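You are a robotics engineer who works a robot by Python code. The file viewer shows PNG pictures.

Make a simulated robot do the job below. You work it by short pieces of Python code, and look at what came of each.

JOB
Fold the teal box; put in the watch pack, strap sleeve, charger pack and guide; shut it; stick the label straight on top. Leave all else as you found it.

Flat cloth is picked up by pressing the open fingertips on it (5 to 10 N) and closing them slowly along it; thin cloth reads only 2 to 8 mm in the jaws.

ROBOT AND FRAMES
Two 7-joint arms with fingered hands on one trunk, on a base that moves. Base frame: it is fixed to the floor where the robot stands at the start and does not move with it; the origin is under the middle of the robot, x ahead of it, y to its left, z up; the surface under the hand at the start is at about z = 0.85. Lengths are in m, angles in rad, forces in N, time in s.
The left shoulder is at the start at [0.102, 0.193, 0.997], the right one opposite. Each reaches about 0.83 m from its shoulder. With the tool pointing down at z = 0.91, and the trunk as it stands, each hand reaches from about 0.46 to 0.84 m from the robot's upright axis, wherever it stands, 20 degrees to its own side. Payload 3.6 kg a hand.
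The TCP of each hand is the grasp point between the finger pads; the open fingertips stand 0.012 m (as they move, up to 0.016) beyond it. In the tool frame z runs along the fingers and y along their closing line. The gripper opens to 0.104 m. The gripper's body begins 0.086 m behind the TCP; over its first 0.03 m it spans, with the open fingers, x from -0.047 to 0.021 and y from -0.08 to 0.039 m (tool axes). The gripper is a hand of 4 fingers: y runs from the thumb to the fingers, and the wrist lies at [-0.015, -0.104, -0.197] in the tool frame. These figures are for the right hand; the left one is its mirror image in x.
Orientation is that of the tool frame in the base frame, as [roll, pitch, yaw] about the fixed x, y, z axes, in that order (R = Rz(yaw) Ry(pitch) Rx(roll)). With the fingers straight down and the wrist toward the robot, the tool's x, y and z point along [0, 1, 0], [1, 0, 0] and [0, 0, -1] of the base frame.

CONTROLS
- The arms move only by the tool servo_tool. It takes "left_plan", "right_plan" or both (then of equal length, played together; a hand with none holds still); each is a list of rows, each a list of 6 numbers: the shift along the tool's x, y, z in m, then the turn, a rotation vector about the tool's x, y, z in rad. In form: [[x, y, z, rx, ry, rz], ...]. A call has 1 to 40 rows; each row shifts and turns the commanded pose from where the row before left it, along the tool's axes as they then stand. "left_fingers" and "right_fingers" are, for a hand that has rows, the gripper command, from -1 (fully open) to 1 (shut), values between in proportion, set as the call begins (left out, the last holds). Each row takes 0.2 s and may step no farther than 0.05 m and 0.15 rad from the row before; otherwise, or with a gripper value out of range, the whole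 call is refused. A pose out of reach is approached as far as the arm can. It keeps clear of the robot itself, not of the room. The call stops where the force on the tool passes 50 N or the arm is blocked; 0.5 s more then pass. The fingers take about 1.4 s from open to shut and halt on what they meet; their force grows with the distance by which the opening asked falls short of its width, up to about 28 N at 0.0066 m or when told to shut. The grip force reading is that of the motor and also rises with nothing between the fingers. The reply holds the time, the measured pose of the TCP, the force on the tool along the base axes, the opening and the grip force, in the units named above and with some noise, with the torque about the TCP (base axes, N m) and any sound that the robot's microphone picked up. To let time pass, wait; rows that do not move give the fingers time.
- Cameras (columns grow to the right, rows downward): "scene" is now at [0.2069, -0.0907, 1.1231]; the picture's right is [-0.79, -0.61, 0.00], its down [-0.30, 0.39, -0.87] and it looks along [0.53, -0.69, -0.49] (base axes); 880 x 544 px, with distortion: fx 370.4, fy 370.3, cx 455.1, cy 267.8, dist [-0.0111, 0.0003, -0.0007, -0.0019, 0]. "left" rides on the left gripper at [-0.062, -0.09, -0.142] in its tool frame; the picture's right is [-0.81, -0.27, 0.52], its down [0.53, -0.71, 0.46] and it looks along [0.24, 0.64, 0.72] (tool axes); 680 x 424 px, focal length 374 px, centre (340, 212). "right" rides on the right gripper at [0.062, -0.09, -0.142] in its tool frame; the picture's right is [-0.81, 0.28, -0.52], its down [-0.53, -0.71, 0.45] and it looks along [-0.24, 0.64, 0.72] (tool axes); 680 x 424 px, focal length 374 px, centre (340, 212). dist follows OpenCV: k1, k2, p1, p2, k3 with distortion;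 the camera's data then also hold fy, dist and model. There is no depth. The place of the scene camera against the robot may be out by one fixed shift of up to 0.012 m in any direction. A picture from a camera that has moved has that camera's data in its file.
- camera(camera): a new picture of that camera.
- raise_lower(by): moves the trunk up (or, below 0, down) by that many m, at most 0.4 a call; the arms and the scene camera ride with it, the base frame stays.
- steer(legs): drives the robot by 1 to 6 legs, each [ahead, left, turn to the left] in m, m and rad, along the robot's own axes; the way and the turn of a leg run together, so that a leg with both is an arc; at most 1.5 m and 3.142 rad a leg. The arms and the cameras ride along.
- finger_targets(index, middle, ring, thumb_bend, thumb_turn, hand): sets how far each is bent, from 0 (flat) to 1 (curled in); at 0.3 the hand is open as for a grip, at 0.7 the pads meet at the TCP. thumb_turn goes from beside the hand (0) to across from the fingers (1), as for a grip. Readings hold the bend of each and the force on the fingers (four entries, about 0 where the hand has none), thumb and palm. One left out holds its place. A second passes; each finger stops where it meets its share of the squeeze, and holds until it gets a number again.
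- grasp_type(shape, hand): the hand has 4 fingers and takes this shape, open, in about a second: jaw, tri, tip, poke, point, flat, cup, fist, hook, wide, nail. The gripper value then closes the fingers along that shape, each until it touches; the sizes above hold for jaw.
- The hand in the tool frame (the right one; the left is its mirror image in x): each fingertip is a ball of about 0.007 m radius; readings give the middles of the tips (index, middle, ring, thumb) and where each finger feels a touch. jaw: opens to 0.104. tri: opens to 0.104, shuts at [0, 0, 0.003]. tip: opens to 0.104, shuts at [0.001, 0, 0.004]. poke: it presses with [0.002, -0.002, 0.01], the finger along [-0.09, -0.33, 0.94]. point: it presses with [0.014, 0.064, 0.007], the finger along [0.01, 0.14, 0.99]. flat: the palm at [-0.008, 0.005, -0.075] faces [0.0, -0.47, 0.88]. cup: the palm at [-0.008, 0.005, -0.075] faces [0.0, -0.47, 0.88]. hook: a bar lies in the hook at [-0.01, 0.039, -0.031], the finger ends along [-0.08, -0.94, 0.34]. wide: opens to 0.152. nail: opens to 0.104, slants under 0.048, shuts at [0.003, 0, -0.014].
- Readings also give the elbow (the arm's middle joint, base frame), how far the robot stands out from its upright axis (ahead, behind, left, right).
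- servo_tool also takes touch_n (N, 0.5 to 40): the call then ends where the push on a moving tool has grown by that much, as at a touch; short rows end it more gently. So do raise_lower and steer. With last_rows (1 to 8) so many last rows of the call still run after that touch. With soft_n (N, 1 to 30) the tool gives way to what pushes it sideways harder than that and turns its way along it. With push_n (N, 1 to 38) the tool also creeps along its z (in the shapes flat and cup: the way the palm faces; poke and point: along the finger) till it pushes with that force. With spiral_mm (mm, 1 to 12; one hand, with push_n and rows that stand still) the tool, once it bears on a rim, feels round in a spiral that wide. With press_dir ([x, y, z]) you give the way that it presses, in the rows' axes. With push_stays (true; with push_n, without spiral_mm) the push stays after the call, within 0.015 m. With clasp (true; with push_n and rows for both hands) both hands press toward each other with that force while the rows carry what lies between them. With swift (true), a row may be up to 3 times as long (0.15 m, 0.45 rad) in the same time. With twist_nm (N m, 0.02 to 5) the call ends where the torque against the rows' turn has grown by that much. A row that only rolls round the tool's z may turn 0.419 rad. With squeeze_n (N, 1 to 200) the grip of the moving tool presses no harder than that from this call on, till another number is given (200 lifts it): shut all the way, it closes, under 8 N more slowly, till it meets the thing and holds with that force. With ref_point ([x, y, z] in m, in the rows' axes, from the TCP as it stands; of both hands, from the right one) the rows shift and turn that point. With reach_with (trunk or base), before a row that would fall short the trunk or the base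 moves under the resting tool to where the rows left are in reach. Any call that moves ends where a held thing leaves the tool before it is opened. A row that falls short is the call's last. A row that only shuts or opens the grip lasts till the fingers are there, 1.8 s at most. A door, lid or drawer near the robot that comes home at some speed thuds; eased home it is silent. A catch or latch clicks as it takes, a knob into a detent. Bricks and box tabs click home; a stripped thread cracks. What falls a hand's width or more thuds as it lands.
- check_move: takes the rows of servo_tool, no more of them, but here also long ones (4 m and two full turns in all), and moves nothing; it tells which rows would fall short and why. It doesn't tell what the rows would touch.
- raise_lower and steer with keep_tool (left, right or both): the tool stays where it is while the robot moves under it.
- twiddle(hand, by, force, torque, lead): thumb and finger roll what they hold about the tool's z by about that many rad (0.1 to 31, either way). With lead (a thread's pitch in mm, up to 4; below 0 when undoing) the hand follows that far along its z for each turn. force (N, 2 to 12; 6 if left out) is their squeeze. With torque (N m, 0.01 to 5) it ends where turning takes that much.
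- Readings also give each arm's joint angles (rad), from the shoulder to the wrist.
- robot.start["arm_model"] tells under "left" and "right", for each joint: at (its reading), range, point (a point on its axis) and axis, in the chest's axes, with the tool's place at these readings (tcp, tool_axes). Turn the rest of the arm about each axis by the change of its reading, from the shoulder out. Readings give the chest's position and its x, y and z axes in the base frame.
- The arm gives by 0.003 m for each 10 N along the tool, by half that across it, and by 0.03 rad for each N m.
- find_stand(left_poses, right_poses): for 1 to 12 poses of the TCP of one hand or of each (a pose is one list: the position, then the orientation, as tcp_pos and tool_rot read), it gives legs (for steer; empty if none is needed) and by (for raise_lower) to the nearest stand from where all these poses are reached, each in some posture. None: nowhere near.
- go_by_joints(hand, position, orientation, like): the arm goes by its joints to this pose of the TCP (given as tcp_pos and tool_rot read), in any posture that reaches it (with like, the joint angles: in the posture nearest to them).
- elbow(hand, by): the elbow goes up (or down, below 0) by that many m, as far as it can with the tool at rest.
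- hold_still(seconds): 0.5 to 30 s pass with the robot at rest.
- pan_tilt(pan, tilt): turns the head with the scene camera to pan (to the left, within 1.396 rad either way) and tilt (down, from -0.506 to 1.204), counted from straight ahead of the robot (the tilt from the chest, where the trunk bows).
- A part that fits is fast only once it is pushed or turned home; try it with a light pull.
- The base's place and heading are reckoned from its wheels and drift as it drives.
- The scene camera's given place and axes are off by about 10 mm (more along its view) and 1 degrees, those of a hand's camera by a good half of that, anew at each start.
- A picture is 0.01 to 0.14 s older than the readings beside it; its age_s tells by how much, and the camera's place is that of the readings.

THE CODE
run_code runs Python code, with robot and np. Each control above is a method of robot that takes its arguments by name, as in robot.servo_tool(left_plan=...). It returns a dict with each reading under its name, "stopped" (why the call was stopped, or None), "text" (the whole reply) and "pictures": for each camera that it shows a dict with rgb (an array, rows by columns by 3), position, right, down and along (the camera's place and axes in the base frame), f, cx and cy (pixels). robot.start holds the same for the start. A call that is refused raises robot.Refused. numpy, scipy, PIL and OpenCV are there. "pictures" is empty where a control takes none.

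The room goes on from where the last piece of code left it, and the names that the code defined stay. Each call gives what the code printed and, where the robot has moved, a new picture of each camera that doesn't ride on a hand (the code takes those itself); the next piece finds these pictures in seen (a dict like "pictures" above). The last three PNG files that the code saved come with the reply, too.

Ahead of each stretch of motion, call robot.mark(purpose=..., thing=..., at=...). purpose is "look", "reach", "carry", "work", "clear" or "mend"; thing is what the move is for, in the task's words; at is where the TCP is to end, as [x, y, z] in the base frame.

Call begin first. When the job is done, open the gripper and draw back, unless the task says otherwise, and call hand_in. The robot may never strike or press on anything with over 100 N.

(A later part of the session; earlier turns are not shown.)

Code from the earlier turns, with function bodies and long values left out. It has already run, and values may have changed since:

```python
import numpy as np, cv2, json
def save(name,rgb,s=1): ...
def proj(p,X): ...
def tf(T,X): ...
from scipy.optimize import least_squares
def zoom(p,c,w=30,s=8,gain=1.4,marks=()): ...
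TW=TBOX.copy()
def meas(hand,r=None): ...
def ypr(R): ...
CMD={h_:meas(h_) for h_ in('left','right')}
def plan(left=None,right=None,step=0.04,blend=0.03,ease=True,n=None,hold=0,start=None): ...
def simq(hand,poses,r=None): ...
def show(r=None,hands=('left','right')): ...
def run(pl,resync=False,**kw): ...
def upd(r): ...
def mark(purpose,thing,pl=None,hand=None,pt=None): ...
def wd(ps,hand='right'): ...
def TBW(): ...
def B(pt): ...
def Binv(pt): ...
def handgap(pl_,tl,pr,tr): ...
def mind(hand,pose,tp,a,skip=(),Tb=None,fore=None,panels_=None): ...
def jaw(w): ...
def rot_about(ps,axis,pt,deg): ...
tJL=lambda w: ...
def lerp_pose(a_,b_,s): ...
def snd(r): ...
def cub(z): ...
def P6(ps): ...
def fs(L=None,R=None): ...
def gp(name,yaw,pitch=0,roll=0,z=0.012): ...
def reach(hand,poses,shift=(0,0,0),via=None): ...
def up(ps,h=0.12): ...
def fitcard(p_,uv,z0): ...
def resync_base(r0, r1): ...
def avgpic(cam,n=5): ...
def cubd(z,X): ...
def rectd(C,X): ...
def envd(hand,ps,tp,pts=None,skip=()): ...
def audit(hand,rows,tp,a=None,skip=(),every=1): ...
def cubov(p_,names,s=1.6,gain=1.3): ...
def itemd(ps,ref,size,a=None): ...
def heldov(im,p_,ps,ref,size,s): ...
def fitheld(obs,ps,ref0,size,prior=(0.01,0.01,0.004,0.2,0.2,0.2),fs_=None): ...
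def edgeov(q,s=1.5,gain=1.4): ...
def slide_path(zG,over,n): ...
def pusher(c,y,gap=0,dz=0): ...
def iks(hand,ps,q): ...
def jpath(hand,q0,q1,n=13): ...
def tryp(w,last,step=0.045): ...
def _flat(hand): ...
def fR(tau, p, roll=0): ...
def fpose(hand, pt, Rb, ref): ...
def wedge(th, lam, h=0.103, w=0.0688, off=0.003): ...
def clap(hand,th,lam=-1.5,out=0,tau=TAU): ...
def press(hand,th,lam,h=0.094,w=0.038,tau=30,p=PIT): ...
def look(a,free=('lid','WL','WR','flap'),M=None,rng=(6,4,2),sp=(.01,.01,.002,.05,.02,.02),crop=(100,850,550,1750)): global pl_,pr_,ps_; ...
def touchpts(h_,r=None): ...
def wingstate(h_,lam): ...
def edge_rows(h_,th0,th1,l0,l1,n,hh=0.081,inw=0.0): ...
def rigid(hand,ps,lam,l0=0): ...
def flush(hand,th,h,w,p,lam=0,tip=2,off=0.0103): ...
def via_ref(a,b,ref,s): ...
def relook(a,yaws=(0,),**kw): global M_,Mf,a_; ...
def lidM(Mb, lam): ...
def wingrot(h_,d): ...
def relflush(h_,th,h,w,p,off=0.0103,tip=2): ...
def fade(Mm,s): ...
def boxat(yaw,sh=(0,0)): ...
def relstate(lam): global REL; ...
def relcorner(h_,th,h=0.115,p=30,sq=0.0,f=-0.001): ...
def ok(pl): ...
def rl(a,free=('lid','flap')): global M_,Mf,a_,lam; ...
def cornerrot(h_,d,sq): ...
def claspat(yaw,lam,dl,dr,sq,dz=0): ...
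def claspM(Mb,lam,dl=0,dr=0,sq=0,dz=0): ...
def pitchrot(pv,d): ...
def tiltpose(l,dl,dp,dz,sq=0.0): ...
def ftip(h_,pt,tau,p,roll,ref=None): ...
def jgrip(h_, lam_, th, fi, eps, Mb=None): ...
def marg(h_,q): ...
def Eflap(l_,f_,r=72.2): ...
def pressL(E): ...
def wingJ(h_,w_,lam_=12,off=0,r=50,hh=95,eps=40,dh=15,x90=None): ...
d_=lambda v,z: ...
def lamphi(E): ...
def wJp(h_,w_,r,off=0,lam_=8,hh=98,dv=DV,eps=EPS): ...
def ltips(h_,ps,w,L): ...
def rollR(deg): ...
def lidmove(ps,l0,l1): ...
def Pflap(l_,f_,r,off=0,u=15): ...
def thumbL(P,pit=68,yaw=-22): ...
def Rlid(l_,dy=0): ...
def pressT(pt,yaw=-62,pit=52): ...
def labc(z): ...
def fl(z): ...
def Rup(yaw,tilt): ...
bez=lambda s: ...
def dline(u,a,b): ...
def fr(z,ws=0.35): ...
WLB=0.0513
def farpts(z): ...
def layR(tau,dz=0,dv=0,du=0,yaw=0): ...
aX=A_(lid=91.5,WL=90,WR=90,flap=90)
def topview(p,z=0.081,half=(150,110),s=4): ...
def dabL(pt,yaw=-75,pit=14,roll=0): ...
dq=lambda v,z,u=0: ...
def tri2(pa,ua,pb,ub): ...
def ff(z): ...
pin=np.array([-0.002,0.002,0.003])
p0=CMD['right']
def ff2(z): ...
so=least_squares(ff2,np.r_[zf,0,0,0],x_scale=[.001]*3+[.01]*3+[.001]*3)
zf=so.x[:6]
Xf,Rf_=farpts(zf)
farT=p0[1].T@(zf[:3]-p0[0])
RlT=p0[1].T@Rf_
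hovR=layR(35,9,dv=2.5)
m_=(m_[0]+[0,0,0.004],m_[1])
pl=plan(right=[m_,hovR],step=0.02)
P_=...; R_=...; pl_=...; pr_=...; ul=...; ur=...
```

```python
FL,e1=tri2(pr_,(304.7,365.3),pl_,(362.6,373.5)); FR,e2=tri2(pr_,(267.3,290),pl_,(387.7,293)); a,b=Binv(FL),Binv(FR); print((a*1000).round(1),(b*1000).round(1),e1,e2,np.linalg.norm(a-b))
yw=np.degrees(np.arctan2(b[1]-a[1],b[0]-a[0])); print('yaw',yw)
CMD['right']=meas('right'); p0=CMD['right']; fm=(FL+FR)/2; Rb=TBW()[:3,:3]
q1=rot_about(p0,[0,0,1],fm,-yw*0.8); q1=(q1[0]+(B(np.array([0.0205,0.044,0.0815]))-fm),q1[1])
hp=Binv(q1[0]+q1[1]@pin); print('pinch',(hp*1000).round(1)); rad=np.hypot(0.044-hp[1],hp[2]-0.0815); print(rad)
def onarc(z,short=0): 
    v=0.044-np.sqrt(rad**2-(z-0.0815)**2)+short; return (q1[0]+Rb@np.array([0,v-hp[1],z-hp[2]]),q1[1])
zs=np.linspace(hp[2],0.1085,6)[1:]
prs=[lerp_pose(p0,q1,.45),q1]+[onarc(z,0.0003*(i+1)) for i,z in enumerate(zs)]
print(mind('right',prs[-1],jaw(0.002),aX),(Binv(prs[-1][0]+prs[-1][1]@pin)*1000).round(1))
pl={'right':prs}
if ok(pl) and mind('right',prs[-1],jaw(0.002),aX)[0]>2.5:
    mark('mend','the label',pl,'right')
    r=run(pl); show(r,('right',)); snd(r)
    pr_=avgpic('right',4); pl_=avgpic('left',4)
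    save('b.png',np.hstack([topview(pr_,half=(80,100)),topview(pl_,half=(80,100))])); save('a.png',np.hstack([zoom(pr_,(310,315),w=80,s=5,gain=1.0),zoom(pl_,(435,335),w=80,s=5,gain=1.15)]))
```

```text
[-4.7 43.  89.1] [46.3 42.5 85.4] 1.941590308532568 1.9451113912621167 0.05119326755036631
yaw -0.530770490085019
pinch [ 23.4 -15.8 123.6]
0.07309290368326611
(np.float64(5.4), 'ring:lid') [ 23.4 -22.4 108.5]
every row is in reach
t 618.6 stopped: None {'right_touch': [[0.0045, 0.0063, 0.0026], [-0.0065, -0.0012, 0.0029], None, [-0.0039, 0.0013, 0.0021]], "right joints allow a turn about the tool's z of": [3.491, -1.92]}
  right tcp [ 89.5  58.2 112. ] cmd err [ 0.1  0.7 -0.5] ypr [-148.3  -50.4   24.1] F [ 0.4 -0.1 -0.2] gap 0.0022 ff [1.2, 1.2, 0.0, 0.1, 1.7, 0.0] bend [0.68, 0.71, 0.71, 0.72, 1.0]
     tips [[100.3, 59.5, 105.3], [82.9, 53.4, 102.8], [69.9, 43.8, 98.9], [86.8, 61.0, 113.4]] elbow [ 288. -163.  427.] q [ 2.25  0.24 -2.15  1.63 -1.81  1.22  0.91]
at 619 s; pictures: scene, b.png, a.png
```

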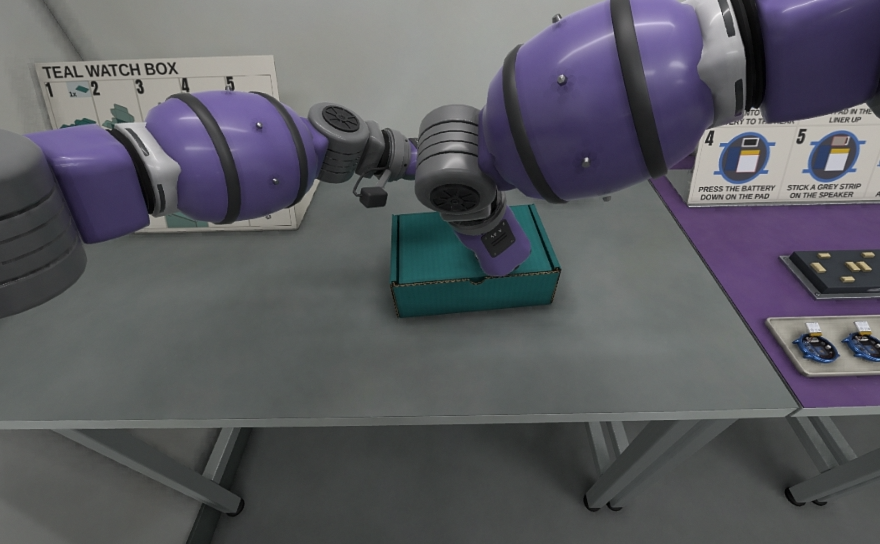

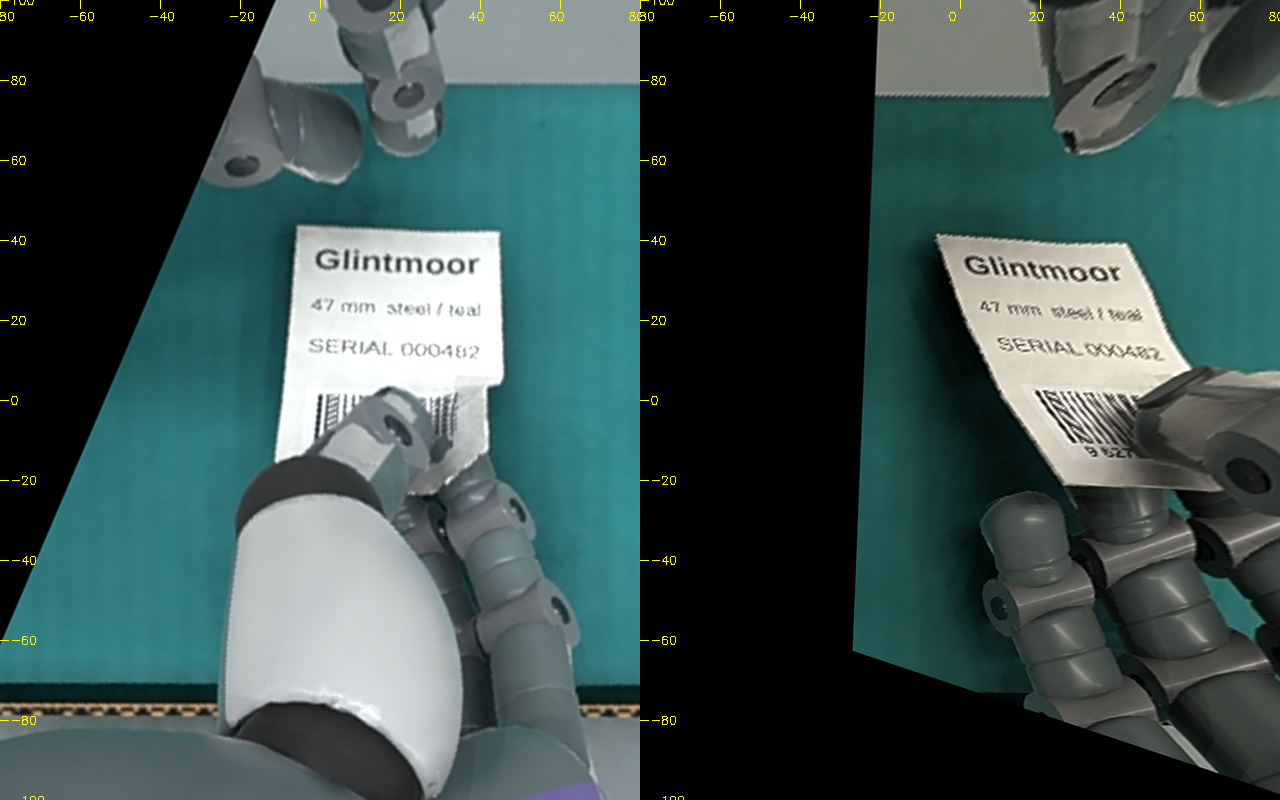

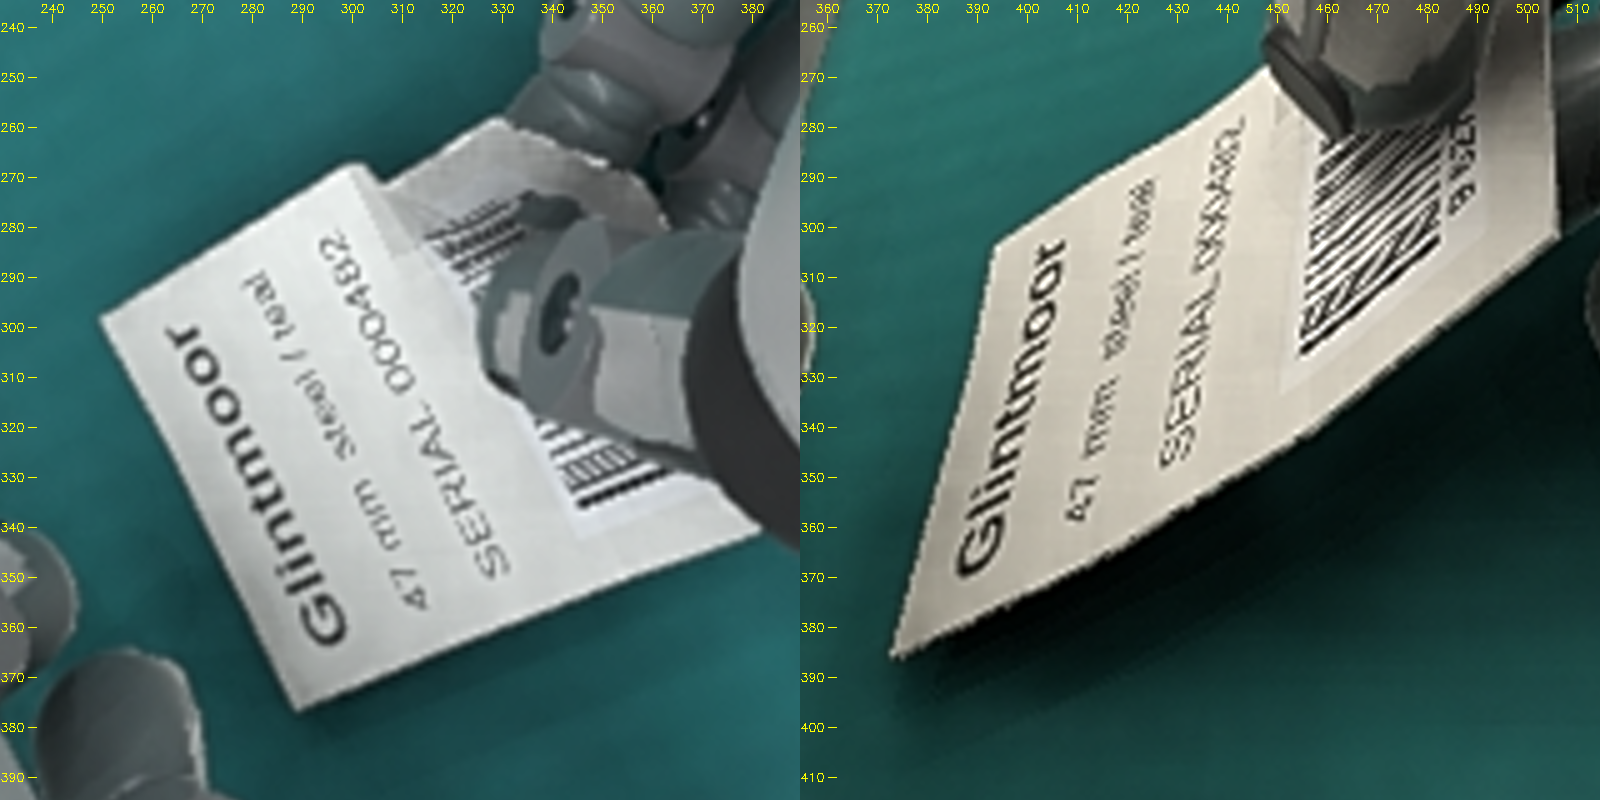

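```python
CMD['left']=meas('left'); p0=CMD['right']; Rb=TBW()[:3,:3]
PIT=20
path=[(11,38,110,25),(15,34,103,22.5),(18,31.5,97.5,PIT),(19,31,94.5,PIT),(19,31,92,PIT),(19,31,89.5,PIT),(19,31,87,PIT),(19,31,85,PIT),(19,31,85,PIT),(19,31,85,PIT)]
fw_=[0,0,0,0.8,2,3.2,3.5,3.5,3.5,3.5]
pl={'left':[dabL(p[:3],-70,p[3],0) for p in path],'right':[(p0[0]+Rb@np.array([0,f,0])*1e-3,p0[1]) for f in fw_]}
print([handgap(a,tJL(0),b,jaw(0.008)) for a,b in zip(pl['left'],pl['right'])][2:8],wd(pl['left'][-1:],'left'))
if ok(pl):
    mark('work','the label',pt=pl['left'][5][0])
    r=run(pl); show(r); snd(r)
    print([None if t is None else (Binv(t)*1000).round(1) for t in touchpts('left')])
    pr_=avgpic('right',4); pl_=avgpic('left',4)
    save('b.png',np.hstack([topview(pr_,half=(80,100)),topview(pl_,half=(80,100))])); save('a.png',np.hstack([zoom(pr_,(310,315),w=80,s=5,gain=1.0),zoom(pl_,(395,305),w=80,s=5,gain=1.15)]))
```

```text
[(26, 'thumb', 'thumb_tip'), (25, 'thumb', 'thumb_tip'), (24, 'thumb', 'thumb_tip'), (23, 'thumb', 'thumb_tip'), (23, 'thumb', 'thumb_tip'), (23, 'thumb', 'thumb_tip')] [0.553]
every row is in reach
t 621.1 stopped: None {'left_mean force': [1.27, 1.69, 6.37], 'left_touch': [None, None, None, [-0.0043, -0.0101, 0.0129]], 'right_mean force': [0.12, -0.62, -0.71], 'right_touch': [[0.0035, 0.005, 0.0034], [-0.0083, -0.0008, 0.0042], None, [-0.0032, 0.0017, 0.0008]], "left joints allow a turn about the tool's z of": [0.349, -0.349], "right joints allow a turn about the tool's z of": [3.491, -1.92]}
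  left tcp [ 81.6 113.2  94.4] cmd err [-0.8 -0.3  3.8] ypr [-61.7  20.3  -0.2] F [-1.4 -1.   6.9] gap 0.002 ff [0.1, 0.1, 0.1, 0.0, 6.4, 0.1] bend [0.69, 0.7, 0.69, 0.69, 1.0]
     tips [[92.6, 112.1, 93.5], [84.8, 126.9, 93.1], [76.5, 142.0, 96.2], [76.3, 109.0, 89.8]] elbow [-208. -189.  338.] q [ 1.94  0.3  -1.95  1.02 -0.41  0.45  1.96]
  right tcp [ 88.4  61.4 112.1] cmd err [-0.5  0.6 -0.4] ypr [-148.3  -50.4   24.1] F [ 0.3  1.3 -0.1] gap 0.0022 ff [0.6, 1.5, 0.1, 0.1, 1.9, 0.1] bend [0.68, 0.71, 0.71, 0.72, 1.0]
     tips [[99.1, 62.8, 105.4], [81.5, 57.8, 103.1], [68.8, 47.0, 99.0], [85.7, 64.2, 113.5]] elbow [ 288. -161.  426.] q [ 2.25  0.23 -2.15  1.61 -1.8   1.21  0.9 ]
[None, None, None, array([21.1, 27.2, 78.8])]
at 621 s; pictures: scene, b.png, a.png
```

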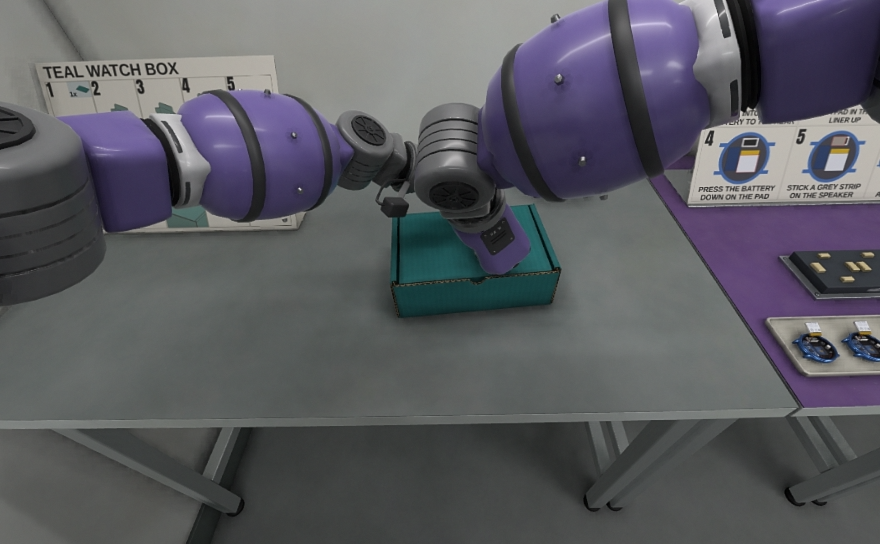

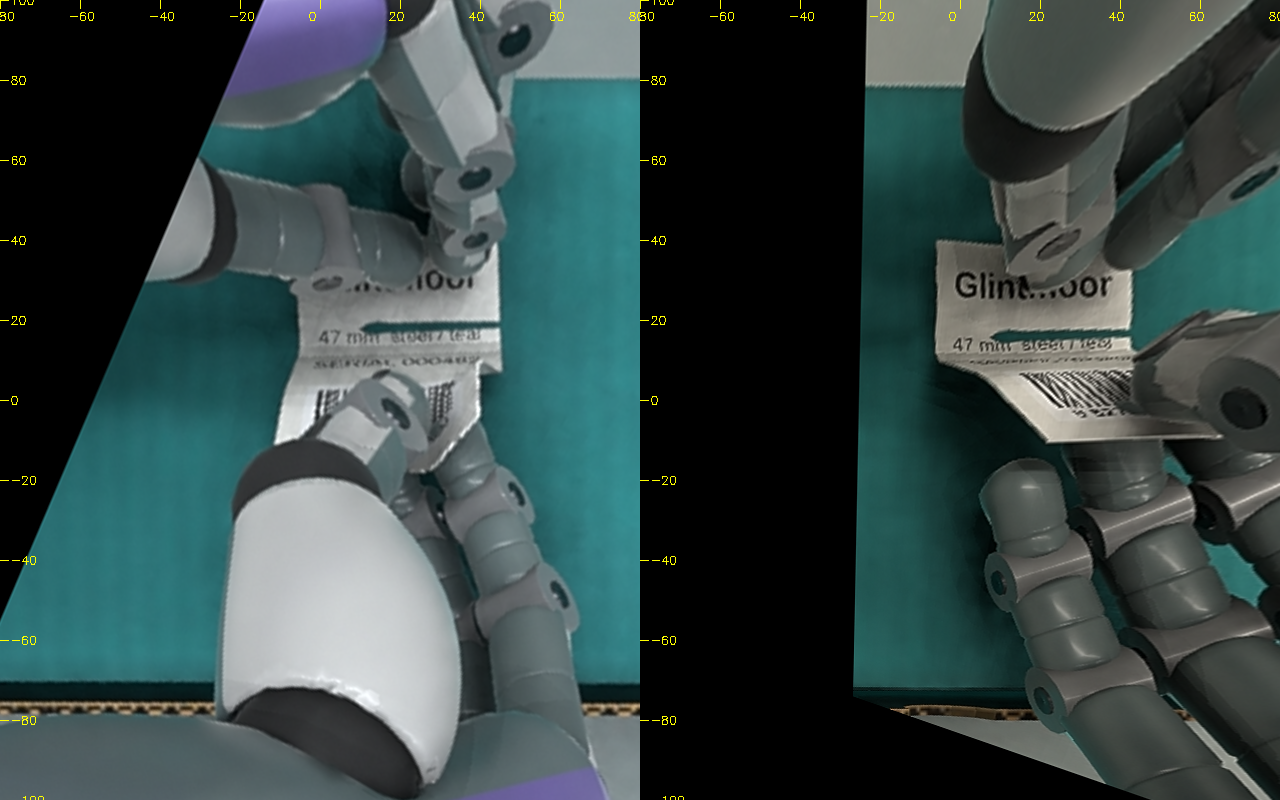

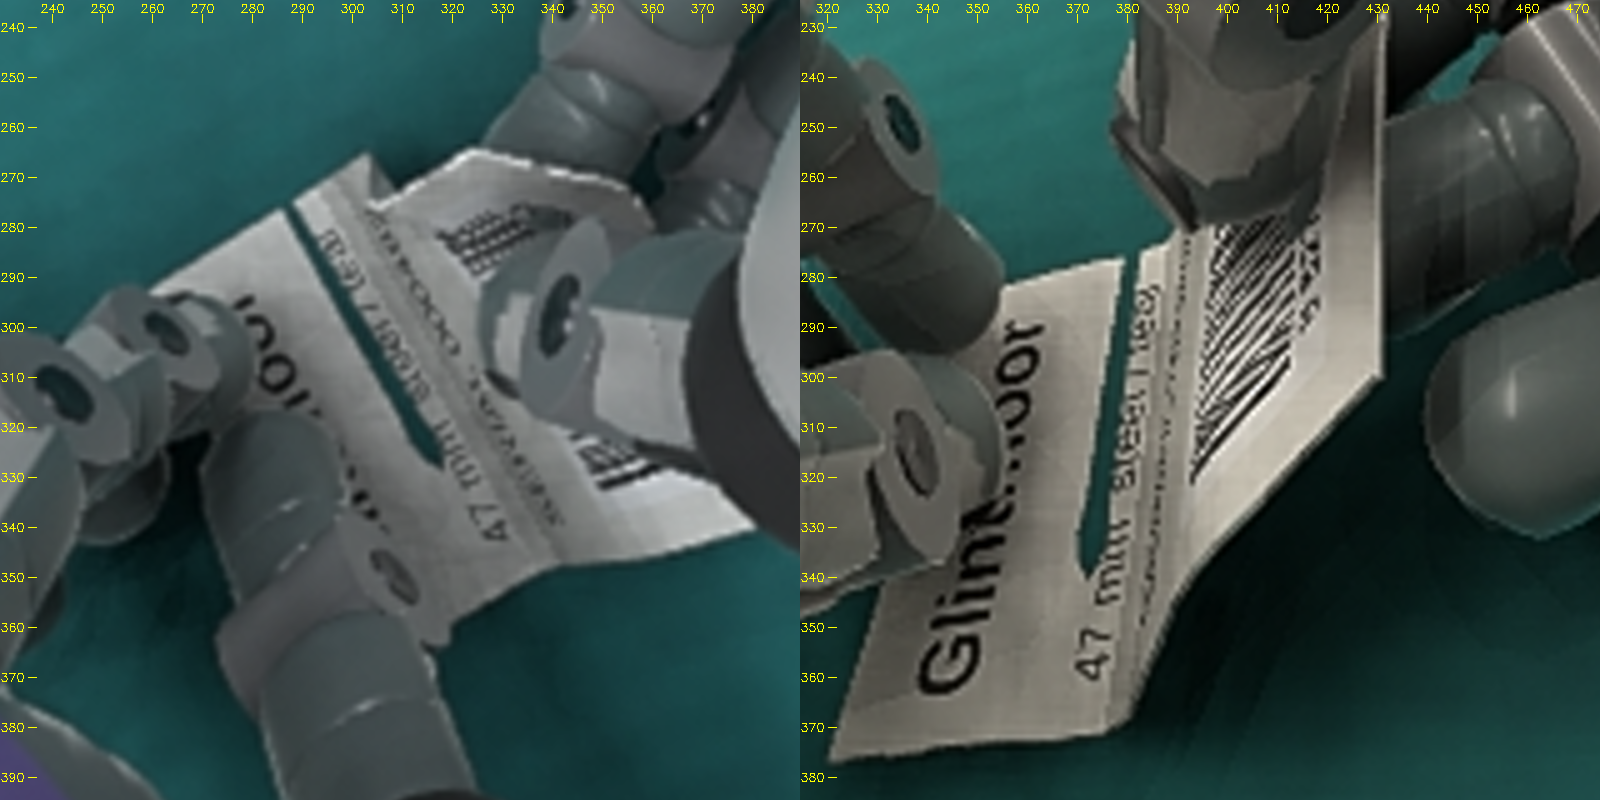

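```python
pL=CMD['left']; pl={'left':[(pL[0]+[0,0,-0.0022],pL[1])]*2}
mark('work','the label',pt=meas('left')[0])
r=run(pl); print(r['left_finger forces'])
mark('clear','the label',pt=meas('right')[0])
r=upd(robot.finger_targets(thumb_bend=0.6,hand='right')); show(r); snd(r)
pr_=avgpic('right',4); pl_=avgpic('left',4)
save('b.png',np.hstack([topview(pr_,half=(80,100)),topview(pl_,half=(80,100))])); save('a.png',np.hstack([zoom(pr_,(310,315),w=80,s=5,gain=1.0),zoom(pl_,(395,305),w=80,s=5,gain=1.15)]))
```

```text
[0.0, 0.0, 0.0, 0.1, 10.6, 0.0]
t 623.3 stopped: None {'left_mean force': [-0.59, 0.96, 10.19], 'left_touch': [None, None, None, [-0.0033, -0.0107, 0.0122]], 'right_mean force': [0.39, -0.23, -0.42], 'right_touch': [[0.0042, 0.0059, 0.0038], [-0.0063, -0.0013, 0.0048], None, None]}
  left tcp [ 82.9 114.1  95.2] cmd err [0.6 0.6 6.8] ypr [-61.6  20.3   0. ] F [ 0.6 -1.3 10.8] gap 0.0027 ff [0.0, 0.0, 0.0, 0.1, 10.8, 0.1] bend [0.69, 0.7, 0.69, 0.68, 1.0]
     tips [[93.9, 113.1, 94.2], [86.1, 127.8, 94.0], [77.8, 142.9, 97.1], [77.8, 110.9, 89.8]] elbow [-209. -187.  341.] q [ 1.94  0.3  -1.96  1.02 -0.41  0.44  1.97]
  right tcp [ 88.5  61.  112.6] cmd err [-0.4  0.1  0.1] ypr [-148.3  -50.5   24.2] F [-0.6  0.8  0.3] gap 0.014 ff [0.4, 0.6, 0.0, 0.0, 0.0, 0.1] bend [0.67, 0.71, 0.71, 0.64, 1.0]
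     tips [[99.7, 61.5, 105.3], [82.2, 57.1, 102.0], [68.9, 46.6, 99.5], [77.0, 68.9, 122.5]] elbow [ 288. -161.  426.] q [ 2.25  0.23 -2.15  1.61 -1.8   1.21  0.9 ]
at 623 s; pictures: scene, b.png, a.png
```

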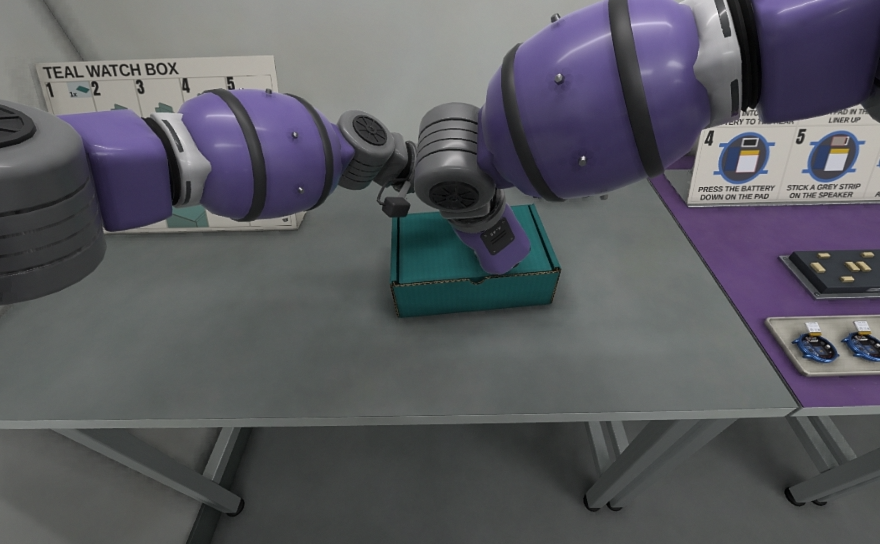

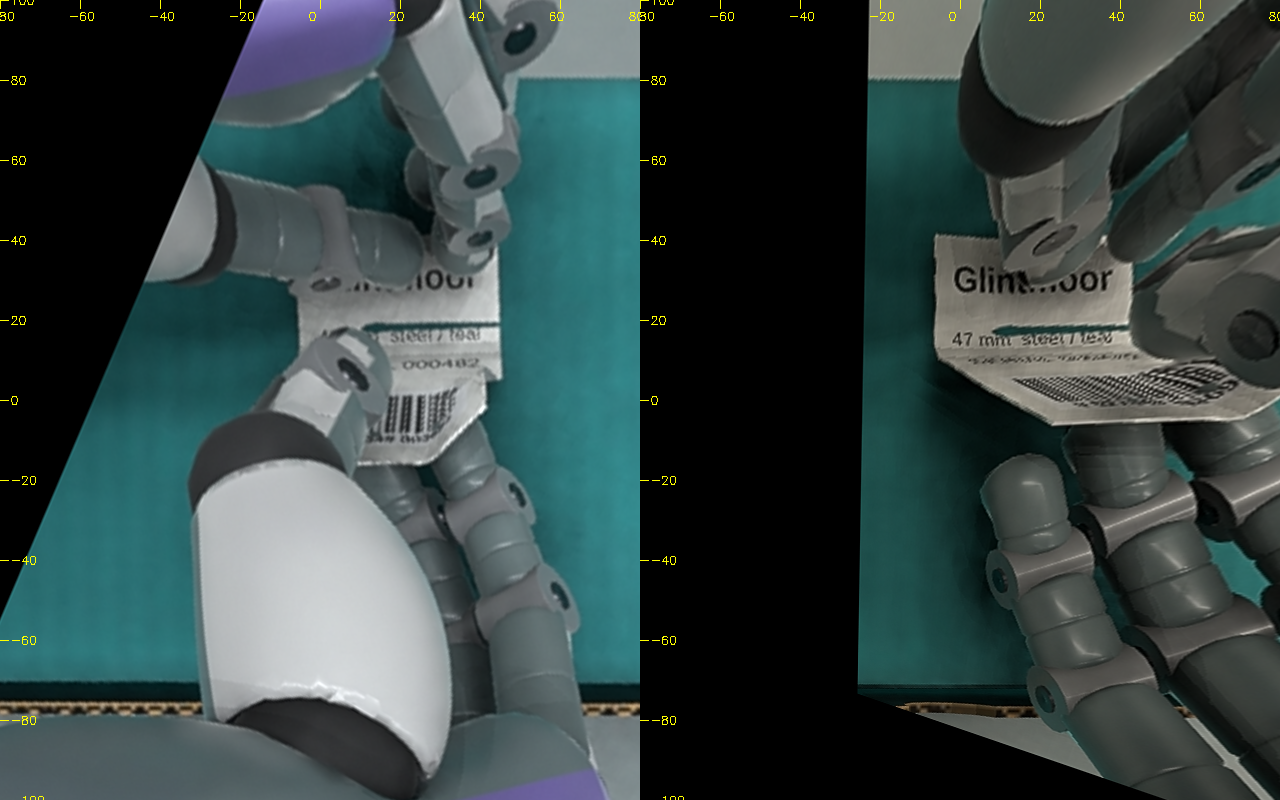

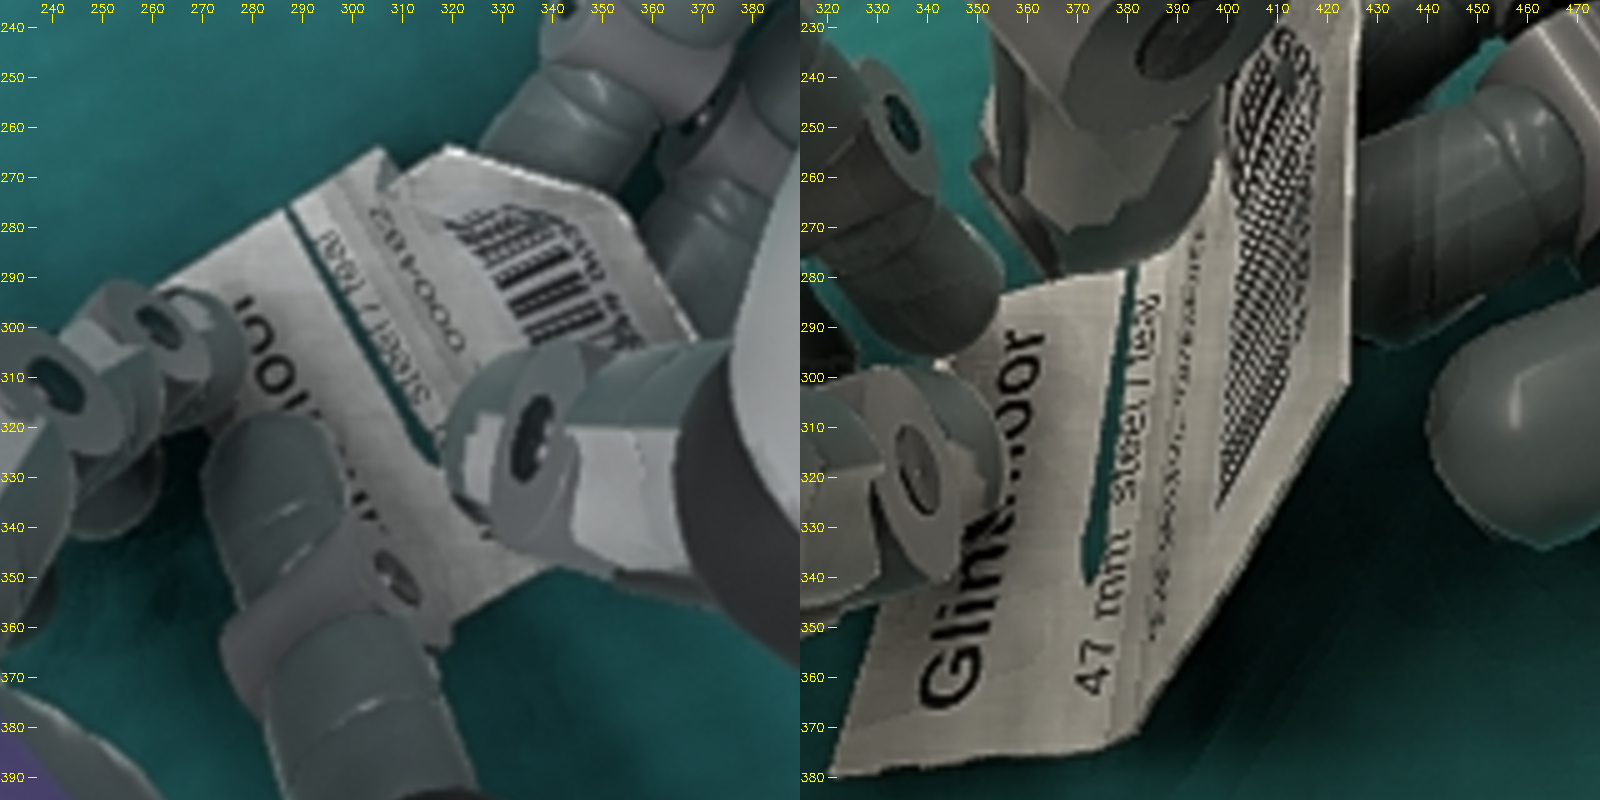

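```python
p0=CMD['right']; Rb=TBW()[:3,:3]
dq=lambda v,z,u=0:(p0[0]+Rb@np.array([u,v,z])*1e-3,p0[1])
pl={'right':[dq(-3,0),dq(-7,0),dq(-11,0),dq(-15,0.5),dq(-19,1),dq(-23,1.5)]}
print([mind('right',ps,jaw(.004),aX) for ps in pl['right']][-2:])
mark('clear','the label',pl,'right')
r=run(pl,touch_n=4); show(r); snd(r)
pr_=avgpic('right',4); pl_=avgpic('left',4)
save('b.png',np.hstack([topview(pr_,half=(80,100)),topview(pl_,half=(80,100))])); save('a.png',np.hstack([zoom(pr_,(300,315),w=80,s=5,gain=1.0),zoom(pl_,(420,300),w=100,s=4,gain=1.15)]))
```

```text
[(np.float64(6.1), 'ring_tip:lid'), (np.float64(6.7), 'ring_tip:lid')]
t 624.5 stopped: stopped in row 3 (right hand): the force on the tool changed by as much as was asked; the commanded pose now lies on the row's line, as far along as the tool got {'left_touch': [None, None, None, [-0.0025, -0.0186, 0.0121]], 'right_touch': [[0.0078, 0.0056, 0.0036], None, None, None], "right joints allow a turn about the tool's z of": [3.491, -1.92], 'stopped in row 3 (right hand)': "the force on the tool changed by as much as was asked; the commanded pose now lies on the row's line, as far along as the tool got"}
  left tcp [ 83.8 113.3  98.3] cmd err [ 1.4 -0.1  9.9] ypr [-61.6  20.4   0. ] F [ 1.5 -0.6  5.4] gap 0.002 ff [0.0, 0.0, 0.0, 0.1, 5.0, 0.1] bend [0.69, 0.7, 0.69, 0.68, 1.0]
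     tips [[94.8, 112.3, 97.3], [86.9, 127.1, 97.1], [78.7, 142.2, 100.2], [72.7, 109.3, 89.5]] elbow [-209. -187.  346.] q [ 1.95  0.3  -1.96  1.02 -0.41  0.44  1.97]
  right tcp [ 90.1  56.4 112.4] cmd err [0. 0. 0.] ypr [-148.2  -50.3   24.1] F [0.9 0.6 0.5] gap 0.019 ff [0.6, 0.1, 0.1, 0.1, 0.0, 0.0] bend [0.67, 0.71, 0.71, 0.62, 1.0]
     tips [[101.2, 58.4, 103.9], [84.2, 52.7, 102.9], [70.5, 41.9, 99.3], [75.7, 65.7, 124.5]] elbow [ 289. -164.  427.] q [ 2.25  0.24 -2.15  1.63 -1.81  1.22  0.92]
at 625 s; pictures: scene, b.png, a.png
```

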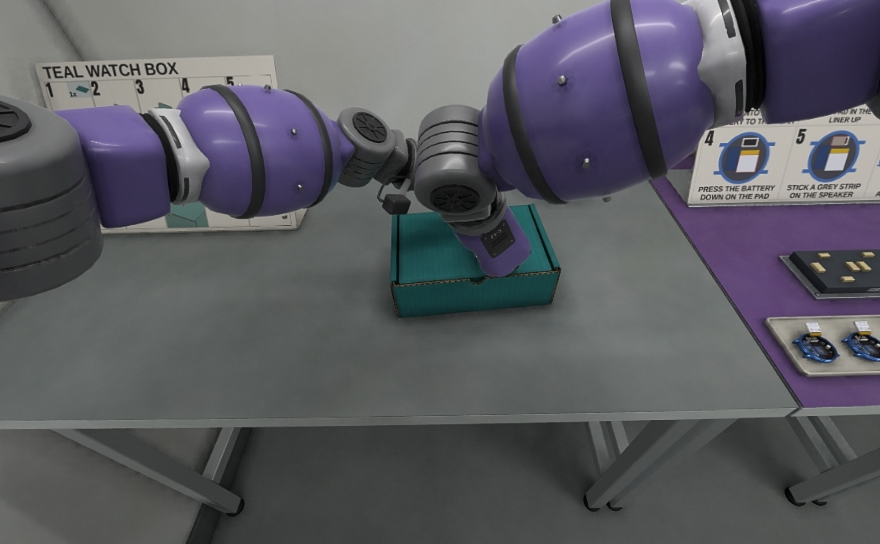

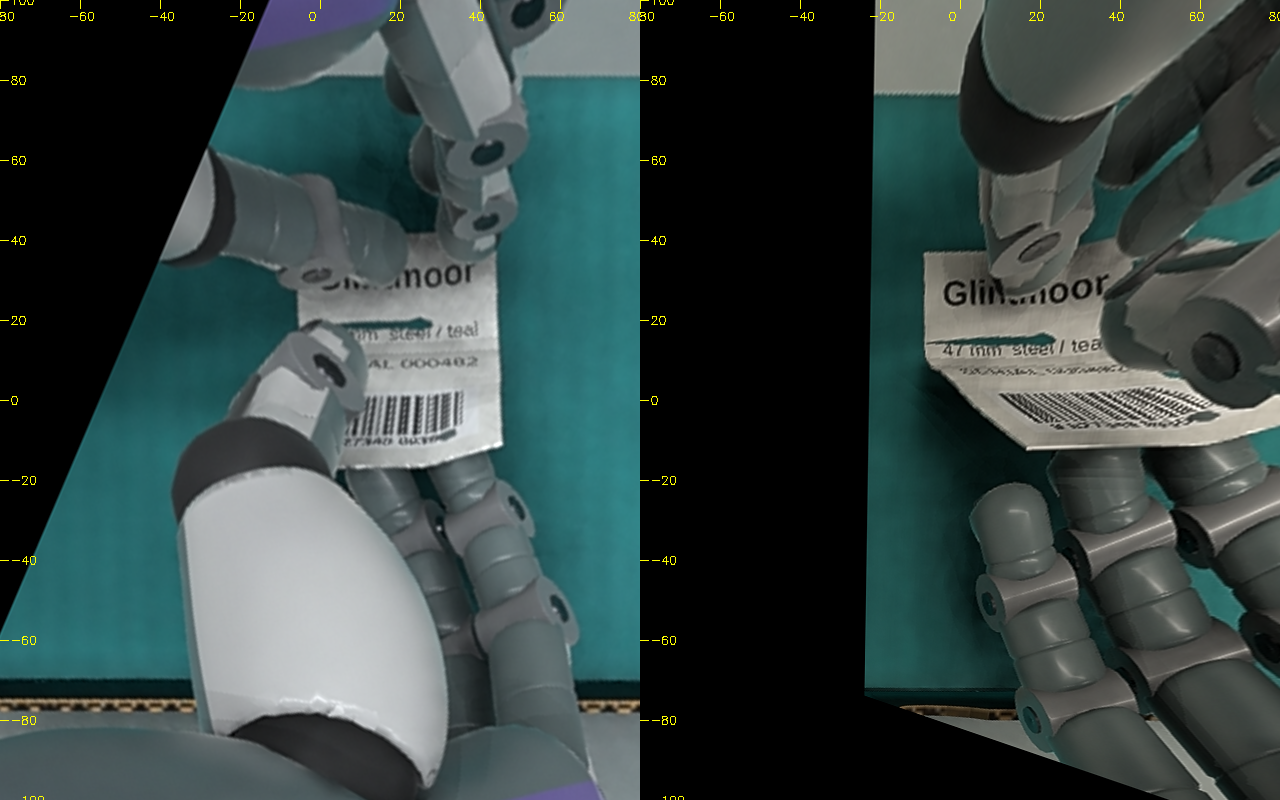

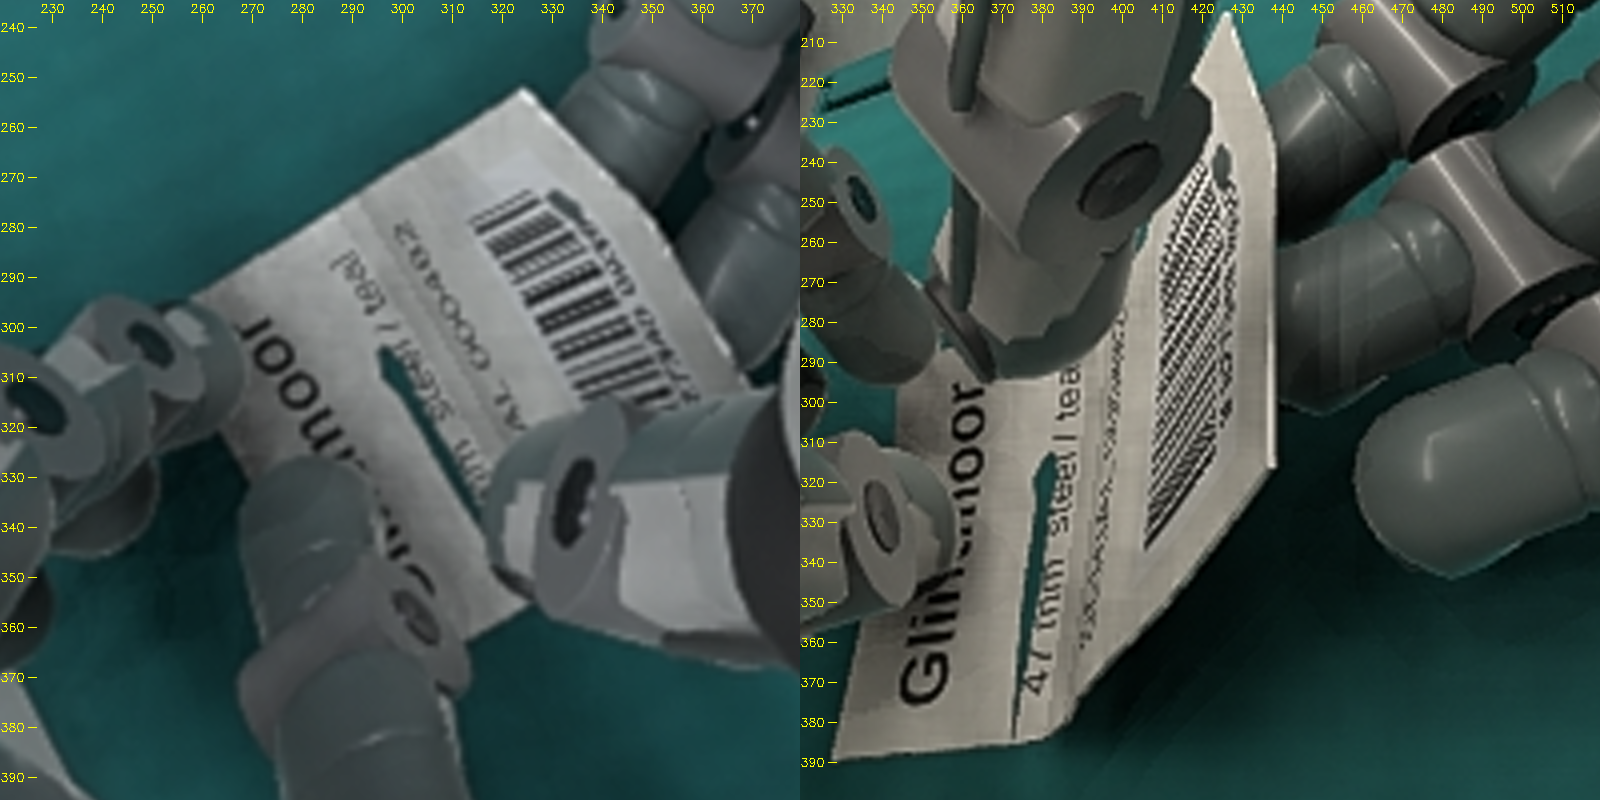

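```python
CMD['left']=meas('left'); pL=CMD['left']
hL=dabL((19,25,99),-70,17,0)
print(handgap(hL,tJL(0),meas('right'),jaw(0.019)+[0,-0.009,0]),handgap(dabL((21,21,89),-70,17,0),tJL(0),meas('right'),jaw(0.019)+[0,-0.009,0]))
pl={'left':[(pL[0]+[0,0,0.005],pL[1]),lerp_pose((pL[0]+[0,0,0.009],pL[1]),hL,0.4),hL]}
mark('mend','the label',pl,'left')
r=run(pl,left_fingers=1,squeeze_n=12); show(r); snd(r)
pr_=avgpic('right',4); pl_=avgpic('left',4)
save('b.png',np.hstack([topview(pr_,half=(80,100)),topview(pl_,half=(80,100))])); save('a.png',np.hstack([zoom(pr_,(300,315),w=80,s=5,gain=1.0),zoom(pl_,(390,310),w=100,s=4,gain=1.15)]))
```

```text
(12, 'thumb', 'thumb_tip') (7, 'thenar', 'thumb')
t 625.8 stopped: None {'right_touch': [[0.0084, 0.0057, 0.0041], None, None, None], "left joints allow a turn about the tool's z of": [0.524, -0.349]}
  left tcp [ 82.7 108.1 101. ] cmd err [-0.8  0.5 -3.2] ypr [-62.2  17.1  -0.3] F [-0.8 -0.1  0.6] gap 0.0 ff [0.1, 0.0, 0.1, 0.1, 0.0, 0.0] bend [0.71, 0.71, 0.71, 0.72, 1.0]
     tips [[89.5, 105.0, 98.5], [81.7, 120.8, 98.7], [73.0, 135.4, 101.3], [80.3, 108.1, 98.7]] elbow [-206. -185.  355.] q [ 2.01  0.28 -2.03  1.04 -0.42  0.45  2.05]
  right tcp [ 89.8  56.3 112.9] cmd err [-0.3 -0.1  0.5] ypr [-148.2  -50.3   24.1] F [ 0.1 -0.3  0.2] gap 0.0187 ff [0.7, 0.1, 0.0, 0.0, 0.0, 0.0] bend [0.68, 0.71, 0.71, 0.62, 1.0]
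     tips [[100.6, 57.2, 105.9], [83.9, 52.6, 103.4], [70.2, 41.8, 99.8], [75.4, 65.6, 125.0]] elbow [ 289. -164.  427.] q [ 2.25  0.24 -2.15  1.63 -1.81  1.22  0.92]
at 626 s; pictures: scene, b.png, a.png
```

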